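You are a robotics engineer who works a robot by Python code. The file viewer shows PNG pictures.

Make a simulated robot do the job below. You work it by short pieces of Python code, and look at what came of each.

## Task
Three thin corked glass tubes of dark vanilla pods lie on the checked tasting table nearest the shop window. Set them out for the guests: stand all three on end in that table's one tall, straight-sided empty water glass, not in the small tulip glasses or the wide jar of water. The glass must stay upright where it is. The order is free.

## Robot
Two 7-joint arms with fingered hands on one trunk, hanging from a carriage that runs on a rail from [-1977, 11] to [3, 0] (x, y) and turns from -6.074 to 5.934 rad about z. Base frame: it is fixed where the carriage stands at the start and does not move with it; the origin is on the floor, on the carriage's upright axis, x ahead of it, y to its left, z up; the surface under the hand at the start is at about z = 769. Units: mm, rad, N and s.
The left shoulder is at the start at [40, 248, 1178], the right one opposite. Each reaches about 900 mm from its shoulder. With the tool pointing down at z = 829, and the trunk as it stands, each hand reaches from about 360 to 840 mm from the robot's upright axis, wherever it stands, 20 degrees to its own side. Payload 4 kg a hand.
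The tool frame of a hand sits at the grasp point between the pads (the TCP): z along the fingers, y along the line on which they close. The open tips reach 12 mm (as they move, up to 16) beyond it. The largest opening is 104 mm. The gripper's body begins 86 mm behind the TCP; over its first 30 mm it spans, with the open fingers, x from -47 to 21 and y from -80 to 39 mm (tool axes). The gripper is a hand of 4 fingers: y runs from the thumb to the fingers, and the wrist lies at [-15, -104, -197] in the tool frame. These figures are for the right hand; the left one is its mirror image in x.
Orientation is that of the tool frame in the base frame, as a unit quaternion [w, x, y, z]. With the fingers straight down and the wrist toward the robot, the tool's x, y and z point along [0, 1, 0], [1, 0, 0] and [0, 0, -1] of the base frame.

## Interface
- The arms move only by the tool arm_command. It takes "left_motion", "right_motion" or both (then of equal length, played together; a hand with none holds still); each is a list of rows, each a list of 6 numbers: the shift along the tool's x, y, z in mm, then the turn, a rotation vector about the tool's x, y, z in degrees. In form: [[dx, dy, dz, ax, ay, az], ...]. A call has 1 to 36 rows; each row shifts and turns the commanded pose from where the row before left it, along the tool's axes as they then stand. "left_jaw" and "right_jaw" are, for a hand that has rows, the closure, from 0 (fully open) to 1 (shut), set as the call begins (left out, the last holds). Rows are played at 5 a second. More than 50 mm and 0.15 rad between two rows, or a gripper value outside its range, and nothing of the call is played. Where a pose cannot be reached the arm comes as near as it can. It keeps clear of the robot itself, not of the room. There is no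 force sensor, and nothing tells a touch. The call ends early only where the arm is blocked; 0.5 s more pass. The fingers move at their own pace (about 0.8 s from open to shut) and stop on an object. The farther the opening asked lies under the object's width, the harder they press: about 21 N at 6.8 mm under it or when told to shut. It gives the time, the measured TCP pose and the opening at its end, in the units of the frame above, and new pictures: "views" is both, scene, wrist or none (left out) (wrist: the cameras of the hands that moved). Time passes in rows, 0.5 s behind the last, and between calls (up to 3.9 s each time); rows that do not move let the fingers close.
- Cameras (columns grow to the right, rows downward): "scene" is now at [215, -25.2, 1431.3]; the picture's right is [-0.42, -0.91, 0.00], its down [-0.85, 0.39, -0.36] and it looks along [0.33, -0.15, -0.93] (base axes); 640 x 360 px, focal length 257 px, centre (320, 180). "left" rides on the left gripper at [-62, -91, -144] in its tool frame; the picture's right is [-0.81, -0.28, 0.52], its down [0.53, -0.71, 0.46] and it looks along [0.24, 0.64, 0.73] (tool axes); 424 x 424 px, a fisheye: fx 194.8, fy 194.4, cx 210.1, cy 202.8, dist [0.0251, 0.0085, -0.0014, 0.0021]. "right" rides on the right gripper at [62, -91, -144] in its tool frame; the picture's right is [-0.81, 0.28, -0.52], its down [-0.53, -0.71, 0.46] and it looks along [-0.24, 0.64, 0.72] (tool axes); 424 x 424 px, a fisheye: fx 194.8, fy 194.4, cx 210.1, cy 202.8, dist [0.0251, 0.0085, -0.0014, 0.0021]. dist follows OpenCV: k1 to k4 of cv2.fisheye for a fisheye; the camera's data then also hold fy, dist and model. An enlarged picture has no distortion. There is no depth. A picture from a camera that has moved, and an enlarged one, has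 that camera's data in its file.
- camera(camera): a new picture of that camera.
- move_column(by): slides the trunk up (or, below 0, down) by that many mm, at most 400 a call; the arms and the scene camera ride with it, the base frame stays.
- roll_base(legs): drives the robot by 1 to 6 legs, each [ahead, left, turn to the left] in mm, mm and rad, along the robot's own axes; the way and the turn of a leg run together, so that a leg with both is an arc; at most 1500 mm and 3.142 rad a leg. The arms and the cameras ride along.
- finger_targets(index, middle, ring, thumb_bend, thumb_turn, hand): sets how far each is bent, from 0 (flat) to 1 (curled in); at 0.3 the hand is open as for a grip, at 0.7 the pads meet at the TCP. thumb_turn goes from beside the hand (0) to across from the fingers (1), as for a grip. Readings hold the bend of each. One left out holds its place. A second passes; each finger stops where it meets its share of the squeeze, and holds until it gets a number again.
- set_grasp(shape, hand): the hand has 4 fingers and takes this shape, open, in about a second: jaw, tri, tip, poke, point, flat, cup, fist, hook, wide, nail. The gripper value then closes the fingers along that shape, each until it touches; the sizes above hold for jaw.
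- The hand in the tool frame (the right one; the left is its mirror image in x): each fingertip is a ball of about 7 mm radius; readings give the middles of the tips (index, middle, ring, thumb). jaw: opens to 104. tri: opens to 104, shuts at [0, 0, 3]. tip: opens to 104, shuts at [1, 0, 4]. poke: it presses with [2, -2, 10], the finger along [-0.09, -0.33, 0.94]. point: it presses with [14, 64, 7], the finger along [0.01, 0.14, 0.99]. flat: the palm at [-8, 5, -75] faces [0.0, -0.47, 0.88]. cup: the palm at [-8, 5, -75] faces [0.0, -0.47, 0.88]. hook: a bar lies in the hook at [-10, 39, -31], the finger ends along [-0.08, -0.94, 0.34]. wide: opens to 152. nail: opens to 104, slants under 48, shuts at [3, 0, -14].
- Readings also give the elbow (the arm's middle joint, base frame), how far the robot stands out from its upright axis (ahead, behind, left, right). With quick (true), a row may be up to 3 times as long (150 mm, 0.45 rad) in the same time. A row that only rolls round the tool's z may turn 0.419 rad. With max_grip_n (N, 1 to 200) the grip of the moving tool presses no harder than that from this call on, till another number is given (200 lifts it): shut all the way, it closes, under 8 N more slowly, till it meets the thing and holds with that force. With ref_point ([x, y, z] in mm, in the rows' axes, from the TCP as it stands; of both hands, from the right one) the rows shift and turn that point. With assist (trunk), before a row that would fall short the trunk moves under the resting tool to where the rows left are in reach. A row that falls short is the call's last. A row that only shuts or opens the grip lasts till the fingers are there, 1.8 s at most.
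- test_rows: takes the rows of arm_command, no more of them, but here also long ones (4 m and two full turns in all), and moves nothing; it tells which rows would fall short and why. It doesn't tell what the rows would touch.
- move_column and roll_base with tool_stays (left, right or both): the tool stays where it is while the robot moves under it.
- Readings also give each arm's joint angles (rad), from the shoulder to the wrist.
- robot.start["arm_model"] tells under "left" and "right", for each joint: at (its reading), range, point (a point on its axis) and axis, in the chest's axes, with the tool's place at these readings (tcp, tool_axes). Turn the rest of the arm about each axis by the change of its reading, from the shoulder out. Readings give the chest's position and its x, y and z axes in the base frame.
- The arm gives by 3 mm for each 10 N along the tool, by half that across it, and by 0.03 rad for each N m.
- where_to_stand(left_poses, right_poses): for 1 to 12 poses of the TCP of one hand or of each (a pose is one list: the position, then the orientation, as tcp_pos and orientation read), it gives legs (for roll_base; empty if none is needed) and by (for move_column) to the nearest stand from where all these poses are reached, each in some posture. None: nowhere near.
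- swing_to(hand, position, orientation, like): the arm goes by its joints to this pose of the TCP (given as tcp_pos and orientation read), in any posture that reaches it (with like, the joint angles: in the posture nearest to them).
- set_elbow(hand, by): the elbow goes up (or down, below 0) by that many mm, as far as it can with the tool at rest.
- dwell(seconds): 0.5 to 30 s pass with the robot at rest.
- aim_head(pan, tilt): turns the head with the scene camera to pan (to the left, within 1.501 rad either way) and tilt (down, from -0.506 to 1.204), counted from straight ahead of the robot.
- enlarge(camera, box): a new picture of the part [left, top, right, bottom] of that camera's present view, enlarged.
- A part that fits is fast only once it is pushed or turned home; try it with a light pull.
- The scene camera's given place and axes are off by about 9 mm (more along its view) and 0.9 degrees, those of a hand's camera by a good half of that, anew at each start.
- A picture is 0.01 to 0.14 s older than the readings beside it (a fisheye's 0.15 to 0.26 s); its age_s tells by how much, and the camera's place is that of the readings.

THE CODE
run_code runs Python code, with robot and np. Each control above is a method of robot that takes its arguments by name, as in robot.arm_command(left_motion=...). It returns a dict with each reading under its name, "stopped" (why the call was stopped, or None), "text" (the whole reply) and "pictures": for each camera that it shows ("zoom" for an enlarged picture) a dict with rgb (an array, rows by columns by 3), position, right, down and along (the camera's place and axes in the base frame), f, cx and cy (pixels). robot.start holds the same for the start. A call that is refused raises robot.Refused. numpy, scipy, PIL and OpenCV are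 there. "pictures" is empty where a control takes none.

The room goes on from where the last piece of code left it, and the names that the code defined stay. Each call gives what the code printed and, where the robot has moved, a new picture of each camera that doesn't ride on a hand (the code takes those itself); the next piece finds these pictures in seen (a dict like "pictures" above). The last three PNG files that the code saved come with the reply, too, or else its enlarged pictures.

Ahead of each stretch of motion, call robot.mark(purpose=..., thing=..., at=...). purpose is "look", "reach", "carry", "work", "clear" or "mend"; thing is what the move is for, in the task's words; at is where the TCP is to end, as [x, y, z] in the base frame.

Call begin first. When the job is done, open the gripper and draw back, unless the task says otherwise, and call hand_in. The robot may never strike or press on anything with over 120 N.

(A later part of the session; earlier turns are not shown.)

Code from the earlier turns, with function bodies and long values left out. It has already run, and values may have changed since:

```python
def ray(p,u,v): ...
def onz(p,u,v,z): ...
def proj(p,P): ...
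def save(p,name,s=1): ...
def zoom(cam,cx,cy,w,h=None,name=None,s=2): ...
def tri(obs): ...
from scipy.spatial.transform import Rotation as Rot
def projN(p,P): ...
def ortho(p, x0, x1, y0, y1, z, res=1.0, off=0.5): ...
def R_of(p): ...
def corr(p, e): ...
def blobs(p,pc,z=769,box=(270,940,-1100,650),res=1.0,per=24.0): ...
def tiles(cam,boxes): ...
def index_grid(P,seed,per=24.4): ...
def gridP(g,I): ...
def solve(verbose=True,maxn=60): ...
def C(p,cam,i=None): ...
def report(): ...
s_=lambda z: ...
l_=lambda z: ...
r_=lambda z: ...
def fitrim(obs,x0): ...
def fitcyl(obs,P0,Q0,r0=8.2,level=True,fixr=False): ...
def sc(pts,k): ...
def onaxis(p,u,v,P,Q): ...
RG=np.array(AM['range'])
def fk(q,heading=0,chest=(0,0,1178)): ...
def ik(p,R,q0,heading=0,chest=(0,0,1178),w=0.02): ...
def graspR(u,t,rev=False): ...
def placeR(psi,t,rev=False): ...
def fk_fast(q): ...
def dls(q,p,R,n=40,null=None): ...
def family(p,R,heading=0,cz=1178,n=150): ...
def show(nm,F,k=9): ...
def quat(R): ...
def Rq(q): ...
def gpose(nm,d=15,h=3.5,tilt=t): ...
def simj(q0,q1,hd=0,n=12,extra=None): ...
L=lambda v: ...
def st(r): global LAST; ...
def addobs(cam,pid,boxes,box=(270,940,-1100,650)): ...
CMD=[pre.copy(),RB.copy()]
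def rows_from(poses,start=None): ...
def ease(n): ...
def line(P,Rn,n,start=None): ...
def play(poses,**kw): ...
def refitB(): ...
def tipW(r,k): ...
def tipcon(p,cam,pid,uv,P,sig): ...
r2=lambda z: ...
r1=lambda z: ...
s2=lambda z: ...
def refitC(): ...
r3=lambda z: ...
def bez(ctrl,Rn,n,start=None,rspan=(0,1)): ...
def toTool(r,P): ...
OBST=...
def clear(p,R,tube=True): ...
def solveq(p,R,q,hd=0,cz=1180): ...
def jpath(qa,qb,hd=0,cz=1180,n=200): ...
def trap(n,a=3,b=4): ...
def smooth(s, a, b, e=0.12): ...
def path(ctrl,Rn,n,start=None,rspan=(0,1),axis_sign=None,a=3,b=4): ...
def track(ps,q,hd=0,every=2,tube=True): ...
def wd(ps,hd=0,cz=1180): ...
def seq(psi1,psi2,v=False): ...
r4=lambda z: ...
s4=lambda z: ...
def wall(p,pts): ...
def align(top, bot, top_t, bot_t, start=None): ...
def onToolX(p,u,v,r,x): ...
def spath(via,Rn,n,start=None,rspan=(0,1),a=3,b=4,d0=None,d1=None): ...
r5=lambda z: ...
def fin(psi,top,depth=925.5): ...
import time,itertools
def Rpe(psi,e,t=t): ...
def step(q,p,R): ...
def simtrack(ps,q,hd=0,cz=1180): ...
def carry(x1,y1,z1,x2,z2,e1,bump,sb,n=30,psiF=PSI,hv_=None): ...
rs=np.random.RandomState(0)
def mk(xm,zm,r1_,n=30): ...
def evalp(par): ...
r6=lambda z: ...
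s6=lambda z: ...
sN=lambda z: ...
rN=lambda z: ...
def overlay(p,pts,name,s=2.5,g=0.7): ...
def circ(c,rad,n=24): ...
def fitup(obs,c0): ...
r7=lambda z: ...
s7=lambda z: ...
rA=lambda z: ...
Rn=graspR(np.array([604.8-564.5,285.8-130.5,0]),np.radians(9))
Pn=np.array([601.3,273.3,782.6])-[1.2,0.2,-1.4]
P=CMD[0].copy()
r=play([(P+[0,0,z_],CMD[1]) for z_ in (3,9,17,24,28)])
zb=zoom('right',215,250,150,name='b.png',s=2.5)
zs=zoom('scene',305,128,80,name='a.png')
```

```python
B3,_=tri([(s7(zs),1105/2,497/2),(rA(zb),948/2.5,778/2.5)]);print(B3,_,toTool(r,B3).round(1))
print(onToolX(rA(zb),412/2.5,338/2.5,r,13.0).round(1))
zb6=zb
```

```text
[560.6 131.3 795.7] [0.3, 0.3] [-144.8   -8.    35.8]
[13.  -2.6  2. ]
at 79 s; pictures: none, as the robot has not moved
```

```python
TUBE_T=(np.array([13,-2.6,2.]),np.array([-144.8,-6,35.]))
HDn=0.6113;Hb=Rot.from_euler('z',-HDn).as_matrix();Hf=Hb.T
qn=np.array(LAST['right_joint angles'])
S0_=(Hb@CMD[0],Hb@CMD[1]);psi0=np.arctan2(S0_[1][1,0],S0_[1][0,0]);print(S0_[0],np.degrees(psi0))
t3=np.radians(9);PSI=np.radians(0)
hv=np.array([384.,-633.,1100.]);Pf=np.array([387.,-633.,925.]);RpF=Rpe(PSI,np.pi/2,np.radians(12))
def carry3(z1,e1,ps1,x2,z2,e2,dx1,n1=9,n2=20):
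    pm=S0_[0]+[dx1,-25,0];pm[2]=z1;Rm=Rpe(psi0+ps1,e1,t3)
    a=path([S0_[0]+[0,0,120],pm],Rm,n1,start=S0_,rspan=(0.1,1),a=2,b=2)
    P=[p for p,_ in spath([[x2,-440,z2],hv],Rm,n2,start=a[-1],d1=[-1,-.45,-.05],a=2,b=4)]
    b=[(p,Rpe((psi0+ps1)+(PSI-psi0-ps1)*smooth((i+1)/n2,0.15,0.95,.25),e1+(np.pi/2-e1)*smooth((i+1)/n2,0,e2,.25),t3+np.radians(3)*(i+1)/n2)) for i,p in enumerate(P)]
    return a,b
lo=np.array([1020,0.2,-0.2,520,1100,.3,-70]);hi=np.array([1110,1.0,0.4,660,1150,.9,20])
def ev3(par):
    a,b=carry3(*par);ps=a+b;R_=np.array(rows_from(ps,start=S0_))
    pen=max(0,np.linalg.norm(R_[:,3:],axis=1).max()-8.3)+max(0,np.linalg.norm(R_[:,:3],axis=1).max()-47)*.2
    Q,E,M,EL,D=simtrack(ps+line(Pf,RpF,4,start=ps[-1]),qn,cz=1176)
    cl_=min(clear(p,R) for p,R in b[:-7:1])
    return D.max()+pen+E.max()*50+max(0,45-cl_)*.02+max(0,EL[-1][2]-1000)*.005+0.2*abs(par[2]),D.max(),E.max(),cl_,M.min(),EL[-1],Q[-1]
best=[];t0=time.time()
while time.time()-t0<55:
    if len(best)<40 and time.time()-t0<20: par=lo+(hi-lo)*rs.rand(7)
    else:
        best.sort(key=lambda o:o[0][0]);b=best[rs.randint(4)][1];par=np.clip(b+(hi-lo)*rs.randn(7)*.15*(rs.rand(7)<.5),lo,hi)
    best.append((ev3(par),par))
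best.sort(key=lambda o:o[0][0]);print(len(best))
for e_,par in best[:5]:
    a,b=carry3(*par);ps=a+b+line(Pf-[0,0,2],RpF,5,start=b[-1])
    print(np.round(e_[:5],3),e_[5].round(0),e_[6].round(2),par.round(2).tolist(),robot.test_rows(right_motion=rows_from(ps,start=S0_))['text'].split('\n')[0][:140])
```

```text
[ 650.75837861 -123.81949825  811.4       ] 40.427831949376646
875
[ 0.345  0.244  0.    66.     0.01 ] [-149. -461. 1017.] [ 2.18  2.49 -2.46  2.1  -0.55 -0.52  2.99] [1110.0, 0.68, 0.0, 520.0, 1116.05, 0.88, -70.0] every row is in reach
[ 0.345  0.244  0.    66.     0.01 ] [-149. -461. 1017.] [ 2.18  2.49 -2.46  2.1  -0.55 -0.52  2.99] [1110.0, 0.68, 0.0, 520.0, 1116.05, 0.88, -70.0] every row is in reach
[ 0.345  0.244  0.    83.     0.01 ] [-149. -461. 1017.] [ 2.18  2.49 -2.46  2.1  -0.55 -0.52  2.99] [1110.0, 0.51, 0.0, 520.0, 1116.05, 0.88, -70.0] every row is in reach
[ 0.345  0.244  0.    60.     0.01 ] [-149. -461. 1017.] [ 2.18  2.49 -2.46  2.1  -0.55 -0.52  2.99] [1110.0, 0.74, 0.0, 520.0, 1116.05, 0.88, -70.0] every row is in reach
[ 0.345  0.244  0.    76.     0.01 ] [-149. -461. 1017.] [ 2.18  2.49 -2.46  2.1  -0.55 -0.52  2.99] [1110.0, 0.59, 0.0, 520.0, 1116.05, 0.88, -70.0] every row is in reach
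at 79 s; pictures: scene
```

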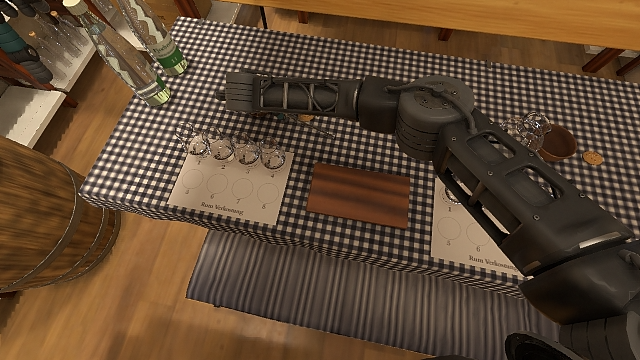

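```python
lo=np.array([1000,0.2,-0.3,500,1095,.2,-90]);hi=np.array([1120,1.3,0.6,680,1150,.95,30])
def ev3(par):
    a,b=carry3(*par,n1=10);ps=a+b;R_=np.array(rows_from(ps,start=S0_))
    pen=max(0,np.linalg.norm(R_[:,3:],axis=1).max()-8.3)+max(0,np.linalg.norm(R_[:,:3],axis=1).max()-47)*.2
    Q,E,M,EL,D=simtrack(ps+line(Pf,RpF,4,start=ps[-1]),qn,cz=1176)
    cl_=min(clear(p,R) for p,R in b[:-7:1])
    return D.max()+pen+E.max()*50+max(0,45-cl_)*.02+max(0,0.3-M[-2:].min())*3+0.2*abs(par[2]),D.max(),E.max(),cl_,M[-2:].min(),EL[-1],Q[-1]
best=[];t0=time.time()
while time.time()-t0<55:
    if time.time()-t0<25: par=lo+(hi-lo)*rs.rand(7)
    else:
        best.sort(key=lambda o:o[0][0]);b=best[rs.randint(6)][1];par=np.clip(b+(hi-lo)*rs.randn(7)*.12*(rs.rand(7)<.5),lo,hi)
    best.append((ev3(par),par))
best.sort(key=lambda o:o[0][0]);print(len(best))
dn_=[o for o in best if o[0][6][0]<0]
for e_,par in best[:4]+dn_[:4]:
    a,b=carry3(*par,n1=10);ps=a+b+line(Pf-[0,0,2],RpF,5,start=b[-1])
    print(np.round(e_[:5],3),e_[5].round(0),e_[6].round(2),par.round(2).tolist(),robot.test_rows(right_motion=rows_from(ps,start=S0_))['text'].split('\n')[0][:140])
```

```text
651
[  1.005   0.204   0.    101.      0.054] [-149. -455. 1010.] [ 2.2   2.51 -2.46  2.1  -0.53 -0.51  2.95] [1120.0, 0.2, -0.19, 500.0, 1131.92, 0.95, -68.88] every row is in reach
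[  1.005   0.204   0.    106.      0.054] [-149. -455. 1010.] [ 2.2   2.51 -2.46  2.1  -0.53 -0.51  2.95] [1120.0, 0.2, -0.19, 500.0, 1136.1, 0.9, -82.49] every row is in reach
[  1.008   0.204   0.    106.      0.053] [-149. -455. 1010.] [ 2.2   2.51 -2.46  2.1  -0.53 -0.51  2.95] [1120.0, 0.2, -0.19, 500.0, 1134.58, 0.9, -82.49] every row is in reach
[  1.008   0.204   0.    106.      0.053] [-149. -455. 1010.] [ 2.2   2.51 -2.46  2.1  -0.53 -0.51  2.95] [1120.0, 0.2, -0.19, 500.0, 1134.58, 0.9, -82.49] every row is in reach
[ 2.011  0.918  0.    -4.     0.271] [-144. -419.  969.] [-0.81  0.49  0.7   2.1  -0.34 -0.44  2.62] [1074.84, 1.0, -0.05, 599.1, 1103.73, 0.43, -65.16] every row is in reach
[ 3.414  0.641  0.    -9.     0.342] [-120. -365.  917.] [-0.62  0.3   0.76  2.1   0.04 -0.4   2.03] [1001.93, 1.27, 0.56, 504.12, 1105.08, 0.25, 1.61] every row is in reach
[3.757 0.953 0.    8.    0.342] [-137. -399.  947.] [-0.74  0.42  0.72  2.1  -0.21 -0.41  2.4 ] [1103.79, 0.5, -0.15, 562.47, 1102.58, 0.39, -60.91] every row is in reach
[ 4.39   0.748  0.    -9.     0.342] [-137. -399.  948.] [-0.74  0.42  0.72  2.1  -0.21 -0.42  2.4 ] [1051.26, 0.79, 0.4, 565.73, 1097.81, 0.27, -48.19] every row is in reach
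at 79 s; pictures: scene
```

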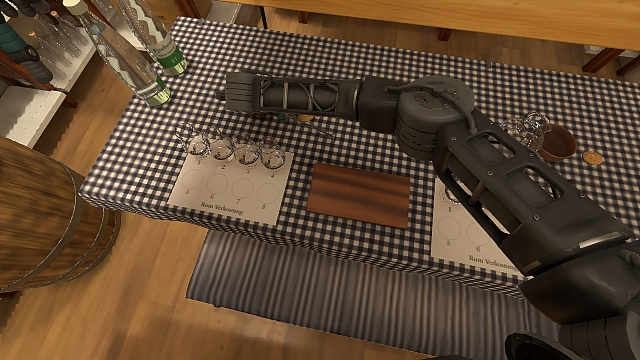

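```python
res_=[]
for z1,e1,ps1,dx1 in itertools.product((1060,1100,1130),(0.4,0.8,1.1),(0,0.3),(-60,0)):
    a,b=carry3(z1,e1,ps1,560,1120,.5,dx1,n1=11)
    Q,E,M,EL,D=simtrack(a,qn,cz=1176)
    if E.max()>3e-3:continue
    for qb0 in ([0.08,0.06,1.17,2.35,0.59,-1.17,1.06],[-0.34,0.26,1.1,2.35,0.6,-0.92,1.48],[-0.6,0.38,1.1,2.35,0.55,-0.8,1.8]):
        qb=solveq(hv,RpF,qb0,cz=1176);J=jpath(Q[-1],qb,cz=1176,n=21)
        A_,B_=J[0][0],J[-1][0]
        dev=max(np.linalg.norm(np.cross(p-A_,B_-A_))/np.linalg.norm(B_-A_) for p,R in J)
        rot=sum(np.degrees(Rot.from_matrix(J[i][1].T@J[i+1][1]).magnitude()) for i in range(20));ln=sum(np.linalg.norm(J[i][0]-J[i+1][0]) for i in range(20))
        res_.append((round(ln),round(dev),round(rot),min(clear(p,R) for p,R in J[:-3]),min(clear(p,R) for p,R in J[-3:]),round(min(p[2] for p,R in J)),(z1,e1,ps1,dx1),Q[-1].round(2),qb.round(2)))
for o in sorted([o for o in res_ if o[3]>25],key=lambda o:o[0])[:10]:print(o)
```

```text
(639, 70, 87, 53, 4, 1098, (1130, 1.1, 0, -60), array([ 1.41,  0.93, -1.22,  2.19,  0.59, -1.44,  2.39]), array([-0.53,  0.48,  1.05,  2.34,  0.44, -0.88,  1.83]))
(643, 58, 90, 47, 4, 1097, (1130, 1.1, 0.3, 0), array([ 1.36,  0.94, -1.16,  1.93,  0.8 , -1.01,  1.98]), array([-0.53,  0.48,  1.05,  2.34,  0.44, -0.88,  1.83]))
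(644, 56, 88, 36, 4, 1093, (1130, 1.1, 0, 0), array([ 1.42,  0.84, -1.23,  1.97,  0.58, -1.34,  2.31]), array([-0.53,  0.48,  1.05,  2.34,  0.44, -0.88,  1.83]))
(645, 79, 90, 66, 4, 1100, (1130, 1.1, 0.3, -60), array([ 1.35,  1.06, -1.15,  2.15,  0.79, -1.07,  2.08]), array([-0.53,  0.48,  1.05,  2.34,  0.44, -0.88,  1.83]))
(648, 73, 104, 48, 4, 1097, (1130, 0.8, 0.3, -60), array([ 1.48,  0.92, -1.17,  2.03,  0.94, -1.38,  1.86]), array([-0.53,  0.48,  1.05,  2.34,  0.44, -0.88,  1.83]))
(649, 76, 86, 48, 4, 1098, (1100, 1.1, 0, -60), array([ 1.36,  0.95, -1.26,  2.2 ,  0.52, -1.4 ,  2.43]), array([-0.53,  0.48,  1.05,  2.34,  0.44, -0.88,  1.83]))
(650, 73, 105, 35, 4, 1091, (1130, 0.8, 0, -60), array([ 1.52,  0.8 , -1.22,  2.03,  0.81, -1.66,  2.15]), array([-0.53,  0.48,  1.05,  2.34,  0.44, -0.88,  1.83]))
(652, 57, 87, 31, 4, 1092, (1100, 1.1, 0, 0), array([ 1.37,  0.85, -1.27,  1.99,  0.52, -1.3 ,  2.35]), array([-0.53,  0.48,  1.05,  2.34,  0.44, -0.88,  1.83]))
(654, 66, 90, 42, 4, 1097, (1100, 1.1, 0.3, 0), array([ 1.32,  0.96, -1.2 ,  1.94,  0.74, -0.96,  2.02]), array([-0.53,  0.48,  1.05,  2.34,  0.44, -0.88,  1.83]))
(657, 91, 89, 62, 4, 1100, (1100, 1.1, 0.3, -60), array([ 1.3 ,  1.08, -1.19,  2.16,  0.71, -1.03,  2.13]), array([-0.53,  0.48,  1.05,  2.34,  0.44, -0.88,  1.83]))
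at 79 s; pictures: none, as the robot has not moved
```

```python
print(LAST['text'])
print(psi0,t3,PSI, OBST)
for ps1 in [0,0.15,0.3]:
    a,b=carry3(1130,1.1,ps1,560,1120,.5,-60,n1=11)
    A=[(Hf@p,Hf@R) for p,R in a]
    rows=rows_from(A);ar=np.array(rows)
    print(ps1,A[-1][0].round(0),np.linalg.norm(ar[:,:3],axis=1).round(0),np.linalg.norm(ar[:,3:],axis=1).round(1))
    print([clear(p,R) for p,R in A])
    print(robot.test_rows(right_motion=rows)['text'])
```

```text
time_s: 78.6
left_tcp_pos: [391.3, 467.5, 1209.7]
left_orientation: [0.0, 0.461, 0.887, 0.0]
left_width: 103.7
left_shape: jaw
left_bend: [0.3, 0.3, 0.3, 0.3, 0.97]
left_fingertips: [[-6.6, 57.9, 2.9], [10.8, 59.2, 4.0], [28.0, 59.7, 0.1], [0.3, -58.3, 1.6]]
left_joint angles: [1.642, 0.62, -1.026, 1.639, 1.117, -1.766, 0.846]
left_elbow: [20.7, 518.9, 1213.8]
right_tcp_pos: [605.7, 273.1, 808.9]
right_orientation: [0.048, 0.789, 0.61, -0.06]
right_width: 14.4
right_shape: fingers
right_bend: [0.66, 0.66, 0.83, 0.64, 1.0]
right_fingertips: [[9.5, 13.0, 3.3], [-8.3, 12.3, 3.6], [-26.4, -0.6, -34.8], [0.3, -15.0, 3.1]]
right_joint angles: [1.299, 0.176, -1.614, 1.018, 0.771, -1.618, 1.738]
right_elbow: [447.8, -24.0, 1086.3]
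right joints allow a turn about the tool's z of: [0.524, -2.443]
trunk travel left (down, up): [-300.0, 463.0]
robot x, y, heading: [-1.5, 0.3, 0.614]
stands out: [703.0, 94.0, 497.0, 346.0]
chest position: [-0.7, -0.7, 1175.8]
chest axes: [[0.8188, 0.5741, -0.0001], [-0.5741, 0.8188, 0.0], [0.0001, 0.0, 1.0]]
head pan, tilt: [-0.429, 1.201]
0.70559877695958 0.15707963267948966 0.0 [(449, -197, 881, 34), (447, -268, 881, 34), (445, -339, 881, 34), (442, -410, 881, 34), (590, -313, 937, 55), (462, 275, 881, 34), (463, 346, 881, 34), (464, 417, 881, 34), (373, -632, 938, 30), (435, -830, 881, 34), (630, 362, 872, 60), (640, -440, 830, 60)]
0 [ 569.  217. 1130.] [12. 24. 36. 36. 36. 36. 36. 36. 36. 24. 12.] [0.  2.7 7.  7.2 7.2 7.2 7.2 7.2 7.2 7.1 3. ]
[11, 13, 18, 47, 81, 109, 123, 131, 139, 142, 146]
every row is in reach
right fingertips at the last pose, as now bent (base frame): [[584.0, 223.0, 1133.0], [580.0, 213.0, 1119.0], [557.0, 175.0, 1127.0], [555.0, 224.0, 1126.0]]
0.15 [ 569.  217. 1130.] [12. 24. 36. 36. 36. 36. 36. 36. 36. 24. 12.] [0.  2.7 7.1 7.3 7.3 7.3 7.3 7.3 7.3 7.1 3. ]
[11, 13, 18, 48, 81, 109, 127, 137, 144, 147, 151]
every row is in reach
right fingertips at the last pose, as now bent (base frame): [[583.0, 225.0, 1133.0], [581.0, 215.0, 1119.0], [563.0, 174.0, 1127.0], [554.0, 222.0, 1126.0]]
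0.3 [ 569.  217. 1130.] [12. 24. 36. 36. 36. 36. 36. 36. 36. 24. 12.] [0.  2.8 7.3 7.4 7.4 7.4 7.4 7.4 7.4 7.3 3.1]
[11, 13, 19, 48, 82, 110, 131, 142, 150, 152, 155]
every row is in reach
right fingertips at the last pose, as now bent (base frame): [[582.0, 227.0, 1133.0], [581.0, 217.0, 1119.0], [570.0, 174.0, 1127.0], [554.0, 220.0, 1126.0]]
at 79 s; pictures: scene
```

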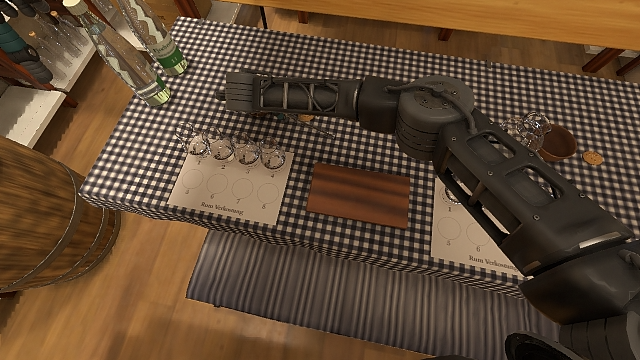

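```python
q0=np.array(LAST['right_joint angles'])
hv2=np.array([384.,-633,1110])
for ps1 in [0,0.15,0.3]:
    a,b=carry3(1130,1.1,ps1,560,1120,.5,-60,n1=11)
    Q,E,M,EL,dq=simtrack(a,q0,0,1176)
    qa=Q[-1]
    qb=solveq(hv2,RpF,[-0.53,0.48,1.05,2.34,0.44,-0.88,1.83],0,1176)
    J=jpath(qa,qb,0,1176,60)
    P=np.array([p for p,_ in J]);d=P-P[0];u=(P[-1]-P[0]);u/=np.linalg.norm(u)
    dev=np.linalg.norm(d-np.outer(d@u,u),axis=1).max()
    bot=np.array([p+R@TUBE_T[1] for p,R in J])
    print(ps1,qa.round(2),qb.round(2),'M',M.min().round(2),'dev',dev.round(),'clear',min(clear(p,R) for p,R in J),'minz',P[:,2].min().round(),bot[:,2].min().round())
    print(np.c_[P,bot][::6].round())
print(TUBE_T)
```

```text
0 [ 1.41  0.93 -1.22  2.19  0.59 -1.44  2.39] [-0.53  0.5   1.06  2.35  0.46 -0.91  1.83] M 0.33 dev 70.0 clear 14 minz 1107.0 959.0
[[ 591. -149. 1130.  544. -181.  992.]
 [ 585. -125. 1146.  544. -145. 1004.]
 [ 582. -124. 1164.  547. -128. 1019.]
 [ 584. -144. 1178.  554. -132. 1032.]
 [ 586. -187. 1184.  563. -158. 1039.]
 [ 586. -248. 1180.  571. -207. 1037.]
 [ 576. -323. 1165.  570. -275. 1024.]
 [ 551. -408. 1143.  554. -360. 1002.]
 [ 508. -494. 1122.  517. -454.  978.]
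 [ 446. -575. 1108.  456. -550.  962.]]
0.15 [ 1.38  1.01 -1.18  2.18  0.67 -1.25  2.25] [-0.53  0.5   1.06  2.35  0.46 -0.91  1.83] M 0.33 dev 75.0 clear 14 minz 1109.0 961.0
[[ 591. -149. 1130.  549. -188.  992.]
 [ 585. -127. 1150.  551. -154. 1007.]
 [ 581. -126. 1170.  555. -137. 1024.]
 [ 582. -146. 1186.  562. -141. 1039.]
 [ 584. -187. 1194.  570. -167. 1047.]
 [ 583. -248. 1191.  577. -214. 1046.]
 [ 574. -322. 1177.  575. -282. 1033.]
 [ 550. -406. 1154.  558. -364. 1011.]
 [ 508. -492. 1130.  520. -457.  986.]
 [ 447. -573. 1113.  457. -552.  966.]]
0.3 [ 1.35  1.06 -1.15  2.15  0.79 -1.07  2.08] [-0.53  0.5   1.06  2.35  0.46 -0.91  1.83] M 0.35 dev 79.0 clear 14 minz 1110.0 961.0
[[ 591. -149. 1130.  555. -194.  992.]
 [ 585. -128. 1152.  558. -161. 1009.]
 [ 581. -127. 1173.  563. -145. 1026.]
 [ 581. -147. 1191.  569. -148. 1042.]
 [ 583. -187. 1200.  577. -173. 1051.]
 [ 582. -247. 1198.  582. -220. 1051.]
 [ 574. -321. 1184.  579. -286. 1039.]
 [ 551. -404. 1161.  561. -368. 1017.]
 [ 509. -490. 1135.  522. -459.  990.]
 [ 448. -572. 1116.  459. -553.  968.]]
(array([13. , -2.6,  2. ]), array([-144.8,   -6. ,   35. ]))
at 79 s; pictures: none, as the robot has not moved
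```

```python
a,b=carry3(1130,1.1,0.15,560,1120,.5,-60,n1=11)
A=[(Hf@p,Hf@R) for p,R in a]
robot.mark(purpose='carry',thing='third vanilla tube to the tall glass',at=[387,-633,926])
r=play(A,views='wrist')
save(r['pictures']['right'],'h.png',2)
```

```text
stopped None | t 81.2 | tcp [569.6, 219.9, 1127.4] [-0.301, 0.665, 0.595, 0.337] w 14.3
  q [1.356, 0.998, -1.178, 2.176, 0.653, -1.26, 2.253] elbow [484.0, -277.1, 1148.8] chest [1.0, -0.1, 1179.4] base [-1.5, 0.3, 0.614]
  tips [[9.5, 13.0, 3.3], [-8.3, 12.3, 3.6], [-26.4, -0.6, -34.8], [0.3, -15.0, 3.1]] bend [0.66, 0.66, 0.83, 0.64, 1.0]
  meas-cmd [ 0.4  2.7 -2.6] [-0.31 -0.01 -0.43]
at 81 s; pictures: scene, h.png
```

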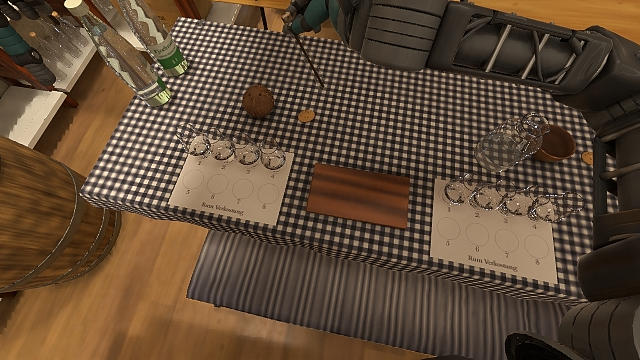

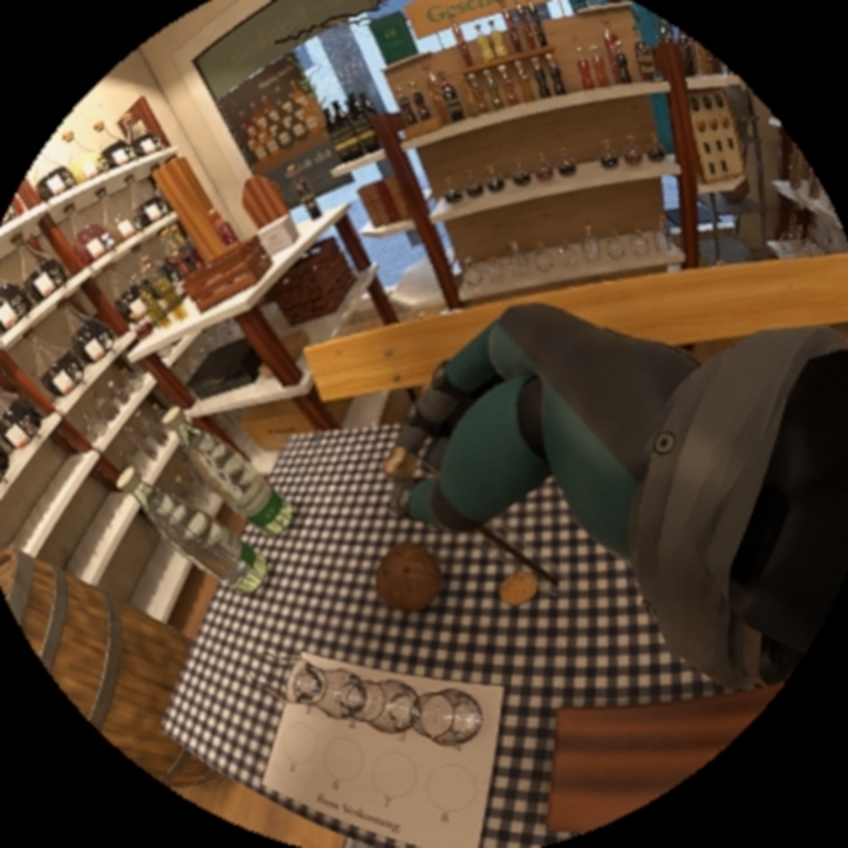

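```python
out=[]
for k,v in list(globals().items()):
    if isinstance(v,dict) and 'right_bend' in v:
        out.append((v.get('time_s'),k,v['right_shape'],v['right_bend'],v['right_fingertips'],v['right_width']))
for o in sorted(out,key=lambda o:o[0]): print(o)
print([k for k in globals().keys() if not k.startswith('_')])
z=zoom('right',212,212,424,name='h0.png',s=2)
```

```text
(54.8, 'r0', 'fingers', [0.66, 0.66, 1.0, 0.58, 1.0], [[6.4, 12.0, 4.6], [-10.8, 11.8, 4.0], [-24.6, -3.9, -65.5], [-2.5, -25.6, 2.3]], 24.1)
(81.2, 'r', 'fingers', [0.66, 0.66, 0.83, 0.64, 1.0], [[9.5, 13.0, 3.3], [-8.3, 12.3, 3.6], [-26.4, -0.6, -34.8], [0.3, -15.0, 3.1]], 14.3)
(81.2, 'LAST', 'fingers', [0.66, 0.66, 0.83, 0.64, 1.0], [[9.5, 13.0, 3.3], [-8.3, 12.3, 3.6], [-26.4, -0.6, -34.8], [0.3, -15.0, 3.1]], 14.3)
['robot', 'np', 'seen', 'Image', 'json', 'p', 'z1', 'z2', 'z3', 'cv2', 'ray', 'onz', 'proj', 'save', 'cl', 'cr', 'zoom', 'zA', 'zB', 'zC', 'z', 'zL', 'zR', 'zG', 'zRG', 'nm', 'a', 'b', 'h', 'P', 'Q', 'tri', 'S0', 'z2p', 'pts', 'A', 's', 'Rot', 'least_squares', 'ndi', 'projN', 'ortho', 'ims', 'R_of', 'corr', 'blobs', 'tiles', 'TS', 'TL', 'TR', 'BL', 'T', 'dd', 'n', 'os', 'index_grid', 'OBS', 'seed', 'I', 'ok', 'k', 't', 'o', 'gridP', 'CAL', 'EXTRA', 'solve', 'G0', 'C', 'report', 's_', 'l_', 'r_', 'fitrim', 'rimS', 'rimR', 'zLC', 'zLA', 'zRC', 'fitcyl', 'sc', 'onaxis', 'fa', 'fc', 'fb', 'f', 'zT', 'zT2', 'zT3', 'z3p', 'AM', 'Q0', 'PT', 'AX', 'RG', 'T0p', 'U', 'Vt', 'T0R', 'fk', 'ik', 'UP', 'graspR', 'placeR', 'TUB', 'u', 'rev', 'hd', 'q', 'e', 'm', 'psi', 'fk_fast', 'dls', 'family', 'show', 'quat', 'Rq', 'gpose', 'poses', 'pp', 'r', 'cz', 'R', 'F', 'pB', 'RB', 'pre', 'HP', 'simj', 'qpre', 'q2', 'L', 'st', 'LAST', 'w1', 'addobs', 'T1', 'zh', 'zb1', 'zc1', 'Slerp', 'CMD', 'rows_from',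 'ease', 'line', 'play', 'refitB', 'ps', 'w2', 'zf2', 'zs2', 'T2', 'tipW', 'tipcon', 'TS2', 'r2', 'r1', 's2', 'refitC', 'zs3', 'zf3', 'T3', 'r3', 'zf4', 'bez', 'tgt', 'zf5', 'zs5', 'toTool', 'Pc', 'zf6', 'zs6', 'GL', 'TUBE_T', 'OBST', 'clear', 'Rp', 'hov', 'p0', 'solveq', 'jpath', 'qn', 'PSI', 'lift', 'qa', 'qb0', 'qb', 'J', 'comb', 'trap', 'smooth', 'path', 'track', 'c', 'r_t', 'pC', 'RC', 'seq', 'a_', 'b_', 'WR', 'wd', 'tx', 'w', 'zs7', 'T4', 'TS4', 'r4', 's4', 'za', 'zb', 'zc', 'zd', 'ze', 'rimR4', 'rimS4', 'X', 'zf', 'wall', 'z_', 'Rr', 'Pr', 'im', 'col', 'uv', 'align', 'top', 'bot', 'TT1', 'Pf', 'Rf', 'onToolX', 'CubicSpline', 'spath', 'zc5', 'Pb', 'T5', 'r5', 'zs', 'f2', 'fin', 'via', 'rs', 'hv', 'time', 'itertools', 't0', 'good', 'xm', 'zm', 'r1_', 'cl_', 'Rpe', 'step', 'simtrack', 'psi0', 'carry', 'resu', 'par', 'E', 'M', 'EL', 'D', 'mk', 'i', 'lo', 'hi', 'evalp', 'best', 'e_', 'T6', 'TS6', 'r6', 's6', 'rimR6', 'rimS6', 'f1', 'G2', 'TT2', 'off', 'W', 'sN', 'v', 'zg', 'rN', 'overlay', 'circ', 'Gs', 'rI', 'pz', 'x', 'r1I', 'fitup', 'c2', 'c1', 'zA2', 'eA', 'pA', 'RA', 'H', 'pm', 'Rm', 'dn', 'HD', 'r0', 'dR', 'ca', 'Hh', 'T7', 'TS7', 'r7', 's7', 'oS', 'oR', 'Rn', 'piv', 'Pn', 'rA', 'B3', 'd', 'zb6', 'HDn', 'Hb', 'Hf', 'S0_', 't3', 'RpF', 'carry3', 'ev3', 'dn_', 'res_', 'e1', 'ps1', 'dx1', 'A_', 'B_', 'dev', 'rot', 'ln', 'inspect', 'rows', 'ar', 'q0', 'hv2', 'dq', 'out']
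at 81 s; pictures: h0.png
```

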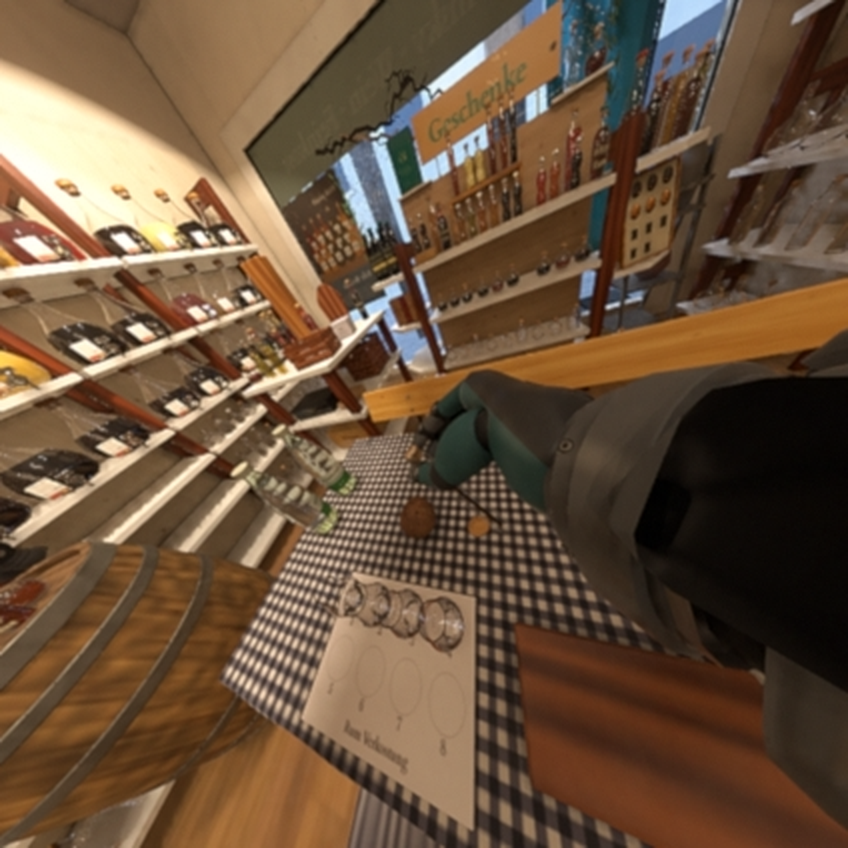

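```python
h_before=np.arctan2(LAST['chest axes'][0][1],LAST['chest axes'][0][0])
r=robot.roll_base(legs=[[0,0,-0.611]]);st(r)
h_after=np.arctan2(r['chest axes'][0][1],r['chest axes'][0][0]);print(h_before,h_after)
Hd=Rot.from_euler('z',h_after-h_before).as_matrix()
CMD[:]=[Hd@CMD[0],Hd@CMD[1]];print(CMD[0],np.array(r['right_tcp_pos'])-CMD[0])
qa=np.array(r['right_joint angles'])
hv2=np.array([384.,-633,1112])
qb=solveq(hv2,RpF,[-0.53,0.48,1.05,2.34,0.44,-0.88,1.83],h_after,r['chest position'][2])
J=jpath(qa,qb,h_after,r['chest position'][2],60)
print(qb.round(2),[clear(p,R) for p,R in J][::4],clear(*J[-1]))
```

```text
stopped None | t 83.1 | tcp [593.3, -144.5, 1128.4] [-0.187, 0.812, 0.37, 0.41] w 14.4
  q [1.356, 0.998, -1.178, 2.176, 0.653, -1.26, 2.253] elbow [242.2, -503.8, 1151.6] chest [0.9, -0.6, 1179.4] base [1.4, 1.5, 0.006]
  tips [[9.5, 13.0, 3.3], [-8.3, 12.3, 3.6], [-26.4, -0.6, -34.8], [0.3, -15.0, 3.1]] bend [0.66, 0.66, 0.83, 0.64, 1.0]
0.6116353231633227 0.007799841821774098
[ 591.85277605 -144.40566624 1130.        ] [ 1.44722395 -0.09433376 -1.6       ]
[-0.53  0.49  1.07  2.35  0.46 -0.9   1.83] [87, 112, 132, 145, 151, 148, 136, 119, 99, 86, 73, 65, 106, 114, 44] 16
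at 83 s; pictures: scene
```

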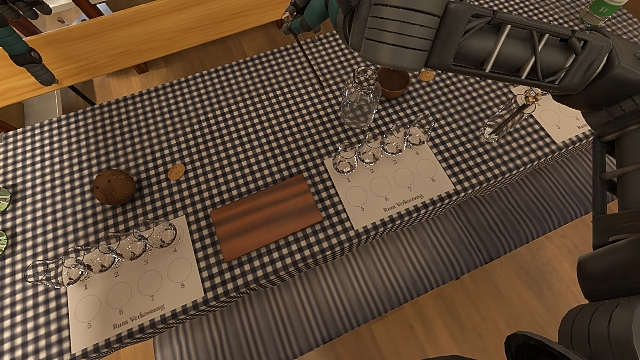

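```python
zg0=zoom('scene',515,112,96,name='g0.png')
r=robot.swing_to(hand='right',position=L(hv2),orientation=L(quat(RpF)),like=L(qb));st(r)
print(r['text'][:300])
CMD[:]=[hv2.copy(),RpF.copy()]
print('meas-cmd',np.array(r['right_tcp_pos'])-CMD[0],np.degrees(Rot.from_matrix(Rq(r['right_orientation'])@CMD[1].T).as_rotvec()).round(2))
w8=robot.camera(camera='right')['pictures']['right'];save(w8,'h.png',2)
```

```text
Traceback (most recent call last):
  File "code94", line 2, in <module>
    r=robot.swing_to(hand='right',position=L(hv2),orientation=L(quat(RpF)),like=L(qb));st(r)
Refused: it found no way there; nothing moved
at 83 s; pictures: scene, g0.png
```

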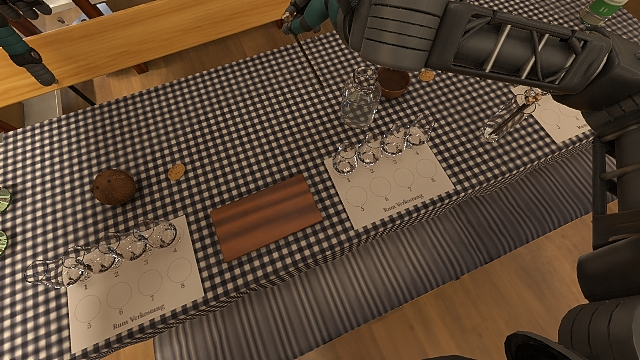

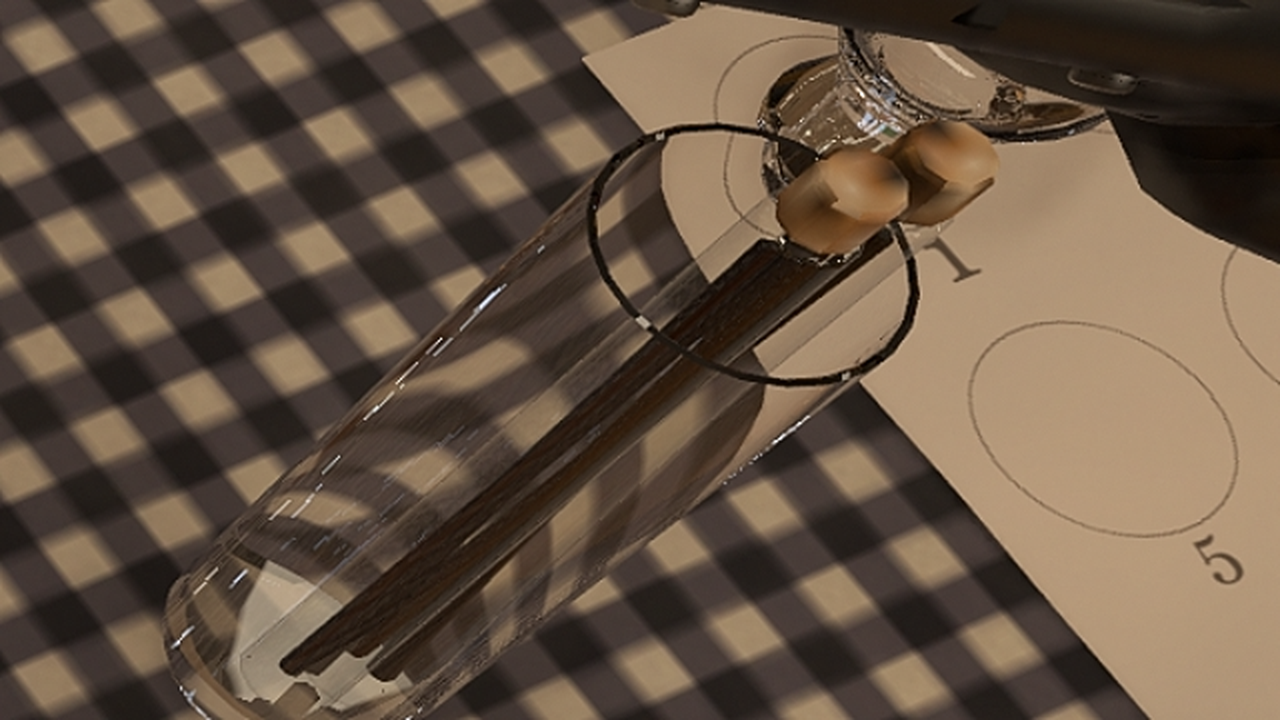

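```python
print(RG)
print(np.array([fk(qa+(qb-qa)*s,h_after,(0,0,1179.4))[2][3] for s in np.linspace(0,1,8)]).round())
print(np.array([fk(qa+(qb-qa)*s,h_after,(0,0,1179.4))[2][5] for s in np.linspace(0,1,8)]).round())
print(robot.where_to_stand(right_poses=[L(hv2)+L(quat(RpF)),L(Pf)+L(quat(RpF))])['text'][:400])
a,b=carry3(1130,1.1,0.15,560,1120,.5,-60,n1=11)
rows=rows_from(b)
print(robot.test_rows(right_motion=rows)['text'])
Q,E,M,EL,dq=simtrack(b,qa,h_after,1179.4)
print(np.c_[Q,M,E*1,dq].round(2));print(EL.round()[::3])
```

```text
[[-1.15192  2.96706]
 [-0.40143  2.56563]
 [-2.56563  2.56563]
 [ 0.03491  2.51327]
 [-2.86234  2.86234]
 [-2.00713  2.00713]
 [-3.00197  3.00197]]
[[ 242. -504. 1148.]
 [ 242. -492. 1098.]
 [ 226. -481. 1044.]
 [ 191. -471.  994.]
 [ 139. -461.  953.]
 [  73. -451.  926.]
 [  -4. -440.  920.]
 [ -83. -426.  937.]]
[[ 404. -202. 1232.]
 [ 397. -208. 1239.]
 [ 392. -237. 1238.]
 [ 385. -287. 1225.]
 [ 366. -350. 1199.]
 [ 328. -418. 1167.]
 [ 267. -481. 1142.]
 [ 188. -529. 1138.]]
legs: []
by: 0.0
every row is in reach
right fingertips at the last pose, as now bent (base frame): [[388.0, -644.0, 1108.0], [384.0, -643.0, 1092.0], [342.0, -630.0, 1081.0], [385.0, -616.0, 1100.0]]
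[[ 1.34  1.06 -1.16  2.19  0.67 -1.22  2.25  0.32  0.    0.06]
 [ 1.31  1.13 -1.15  2.21  0.66 -1.13  2.25  0.31  0.    0.09]
 [ 1.27  1.25 -1.13  2.22  0.66 -0.99  2.27  0.3   0.    0.14]
 [ 1.22  1.35 -1.13  2.22  0.63 -0.85  2.31  0.3   0.    0.14]
 [ 1.18  1.45 -1.12  2.21  0.58 -0.74  2.39  0.3   0.    0.11]
 [ 1.14  1.53 -1.13  2.21  0.47 -0.65  2.52  0.3   0.    0.13]
 [ 1.1   1.6  -1.15  2.21  0.32 -0.6   2.71  0.29  0.    0.19]
 [ 1.08  1.67 -1.18  2.21  0.15 -0.59  2.92  0.09  0.    0.21]
 [ 1.37  1.72 -1.49  2.22  0.07 -0.6   2.99  0.01  0.    0.31]
 [ 1.55  1.77 -1.67  2.22  0.05 -0.62  2.99  0.01  0.    0.18]
 [ 1.57  1.83 -1.69  2.23  0.04 -0.63  2.99  0.01  0.    0.06]
 [ 1.59  1.89 -1.71  2.24  0.04 -0.65  2.99  0.01  0.    0.06]
 [ 1.6   1.96 -1.73  2.25  0.03 -0.67  2.99  0.01  0.    0.06]
 [ 1.61  2.03 -1.74  2.27  0.02 -0.7   2.99  0.01  0.    0.07]
 [ 1.61  2.09 -1.75  2.29  0.01 -0.72  2.99  0.01  0.    0.07]
 [ 1.61  2.17 -1.76  2.31  0.   -0.72  2.99  0.01  0.    0.07]
 [ 1.61  2.23 -1.76  2.32 -0.   -0.72  2.99  0.01  0.    0.06]
 [ 1.6   2.29 -1.76  2.34 -0.   -0.71  2.99  0.01  0.    0.05]
 [ 1.6   2.32 -1.76  2.34 -0.   -0.68  2.99  0.01  0.    0.04]
 [ 1.59  2.35 -1.76  2.34 -0.   -0.66  2.98  0.02  0.    0.02]]
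[[ 226. -515. 1150.]
 [ 140. -558. 1159.]
 [  66. -573. 1183.]
 [   9. -572. 1177.]
 [ -50. -560. 1172.]
 [-113. -534. 1167.]
 [-156. -507. 1169.]]
at 83 s; pictures: scene
```

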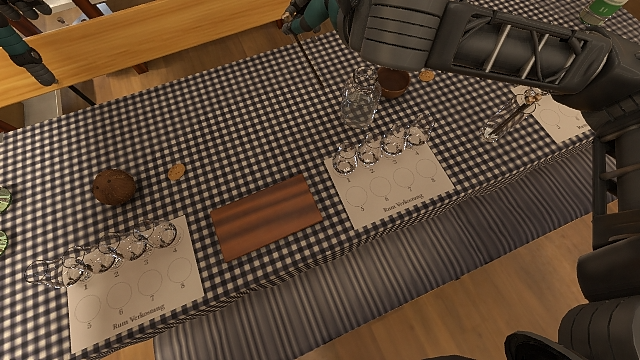

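```python
cz=1179.4
for dh in [-0.2,-0.3,-0.4,-0.5,-0.6,-0.7]:
    Hd=Rot.from_euler('z',dh).as_matrix();S=(Hd@CMD[0],Hd@CMD[1])
    ps=path([(S[0]+hv2)/2+[10,0,12],hv2],RpF,14,start=S,rspan=(0,.9))
    ps+=line(Pf,RpF,10,start=ps[-1])
    Q,E,M,EL,dq=simtrack(ps,qa,h_after+dh,cz)
    print(dh,S[0].round(),'M',M.min().round(2),'E',E.max().round(4),'dq',dq.max().round(2),'clear',min(clear(p,R) for p,R in ps[:12]))
    print('   hover q',Q[13].round(2),EL[13].round(),' end q',Q[-1].round(2),EL[-1].round(), 'minx elbow',EL[:,0].min().round(),EL[:,1].min().round())
```

```text
-0.2 [ 551. -259. 1130.] M 0.01 E 0.1465 dq 0.24 clear 19
   hover q [ 1.56  1.97 -1.69  2.27  0.05 -0.77  2.99] [-163. -538. 1177.]  end q [ 2.18  2.06 -2.56  2.08 -0.31 -0.62  2.99] [-161. -522. 1080.] minx elbow -163.0 -577.0
-0.3 [ 523. -313. 1130.] M 0.01 E 0.2425 dq 0.31 clear 18
   hover q [ 1.57  1.78 -1.69  2.21  0.06 -0.8   2.99] [-162. -548. 1176.]  end q [ 2.15  1.8  -2.56  2.06 -0.14 -0.65  2.99] [-159. -545. 1126.] minx elbow -163.0 -574.0
-0.4 [ 489. -363. 1130.] M 0.01 E 0.3306 dq 0.77 clear 18
   hover q [ 1.67  1.6  -1.79  2.15  0.07 -0.81  2.99] [-162. -553. 1175.]  end q [ 2.14  1.55 -2.56  2.02  0.01 -0.65  2.99] [-152. -557. 1170.] minx elbow -166.0 -569.0
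-0.5 [ 450. -410. 1130.] M 0.01 E 0.0001 dq 0.2 clear 18
   hover q [ 1.06  1.41 -1.14  2.07  0.1  -0.82  2.89] [-164. -552. 1151.]  end q [ 0.2   1.04 -0.53  1.84 -0.47 -0.66  2.99] [-156. -506. 1010.] minx elbow -164.0 -562.0
-0.6 [ 407. -453. 1130.] M 0.01 E 0.0004 dq 0.13 clear 18
   hover q [ 1.07  1.22 -1.12  1.98  0.12 -0.81  2.78] [-164. -544. 1126.]  end q [ 0.47  0.97 -0.81  1.76 -0.45 -0.65  2.99] [-156. -502. 1010.] minx elbow -164.0 -552.0
-0.7 [ 360. -492. 1130.] M 0.01 E 0.0003 dq 0.07 clear 18
   hover q [ 1.1   1.04 -1.12  1.89  0.14 -0.8   2.69] [-163. -532. 1106.]  end q [ 0.67  0.87 -1.    1.67 -0.43 -0.63  2.99] [-155. -494. 1010.] minx elbow -164.0 -541.0
at 83 s; pictures: none, as the robot has not moved
```

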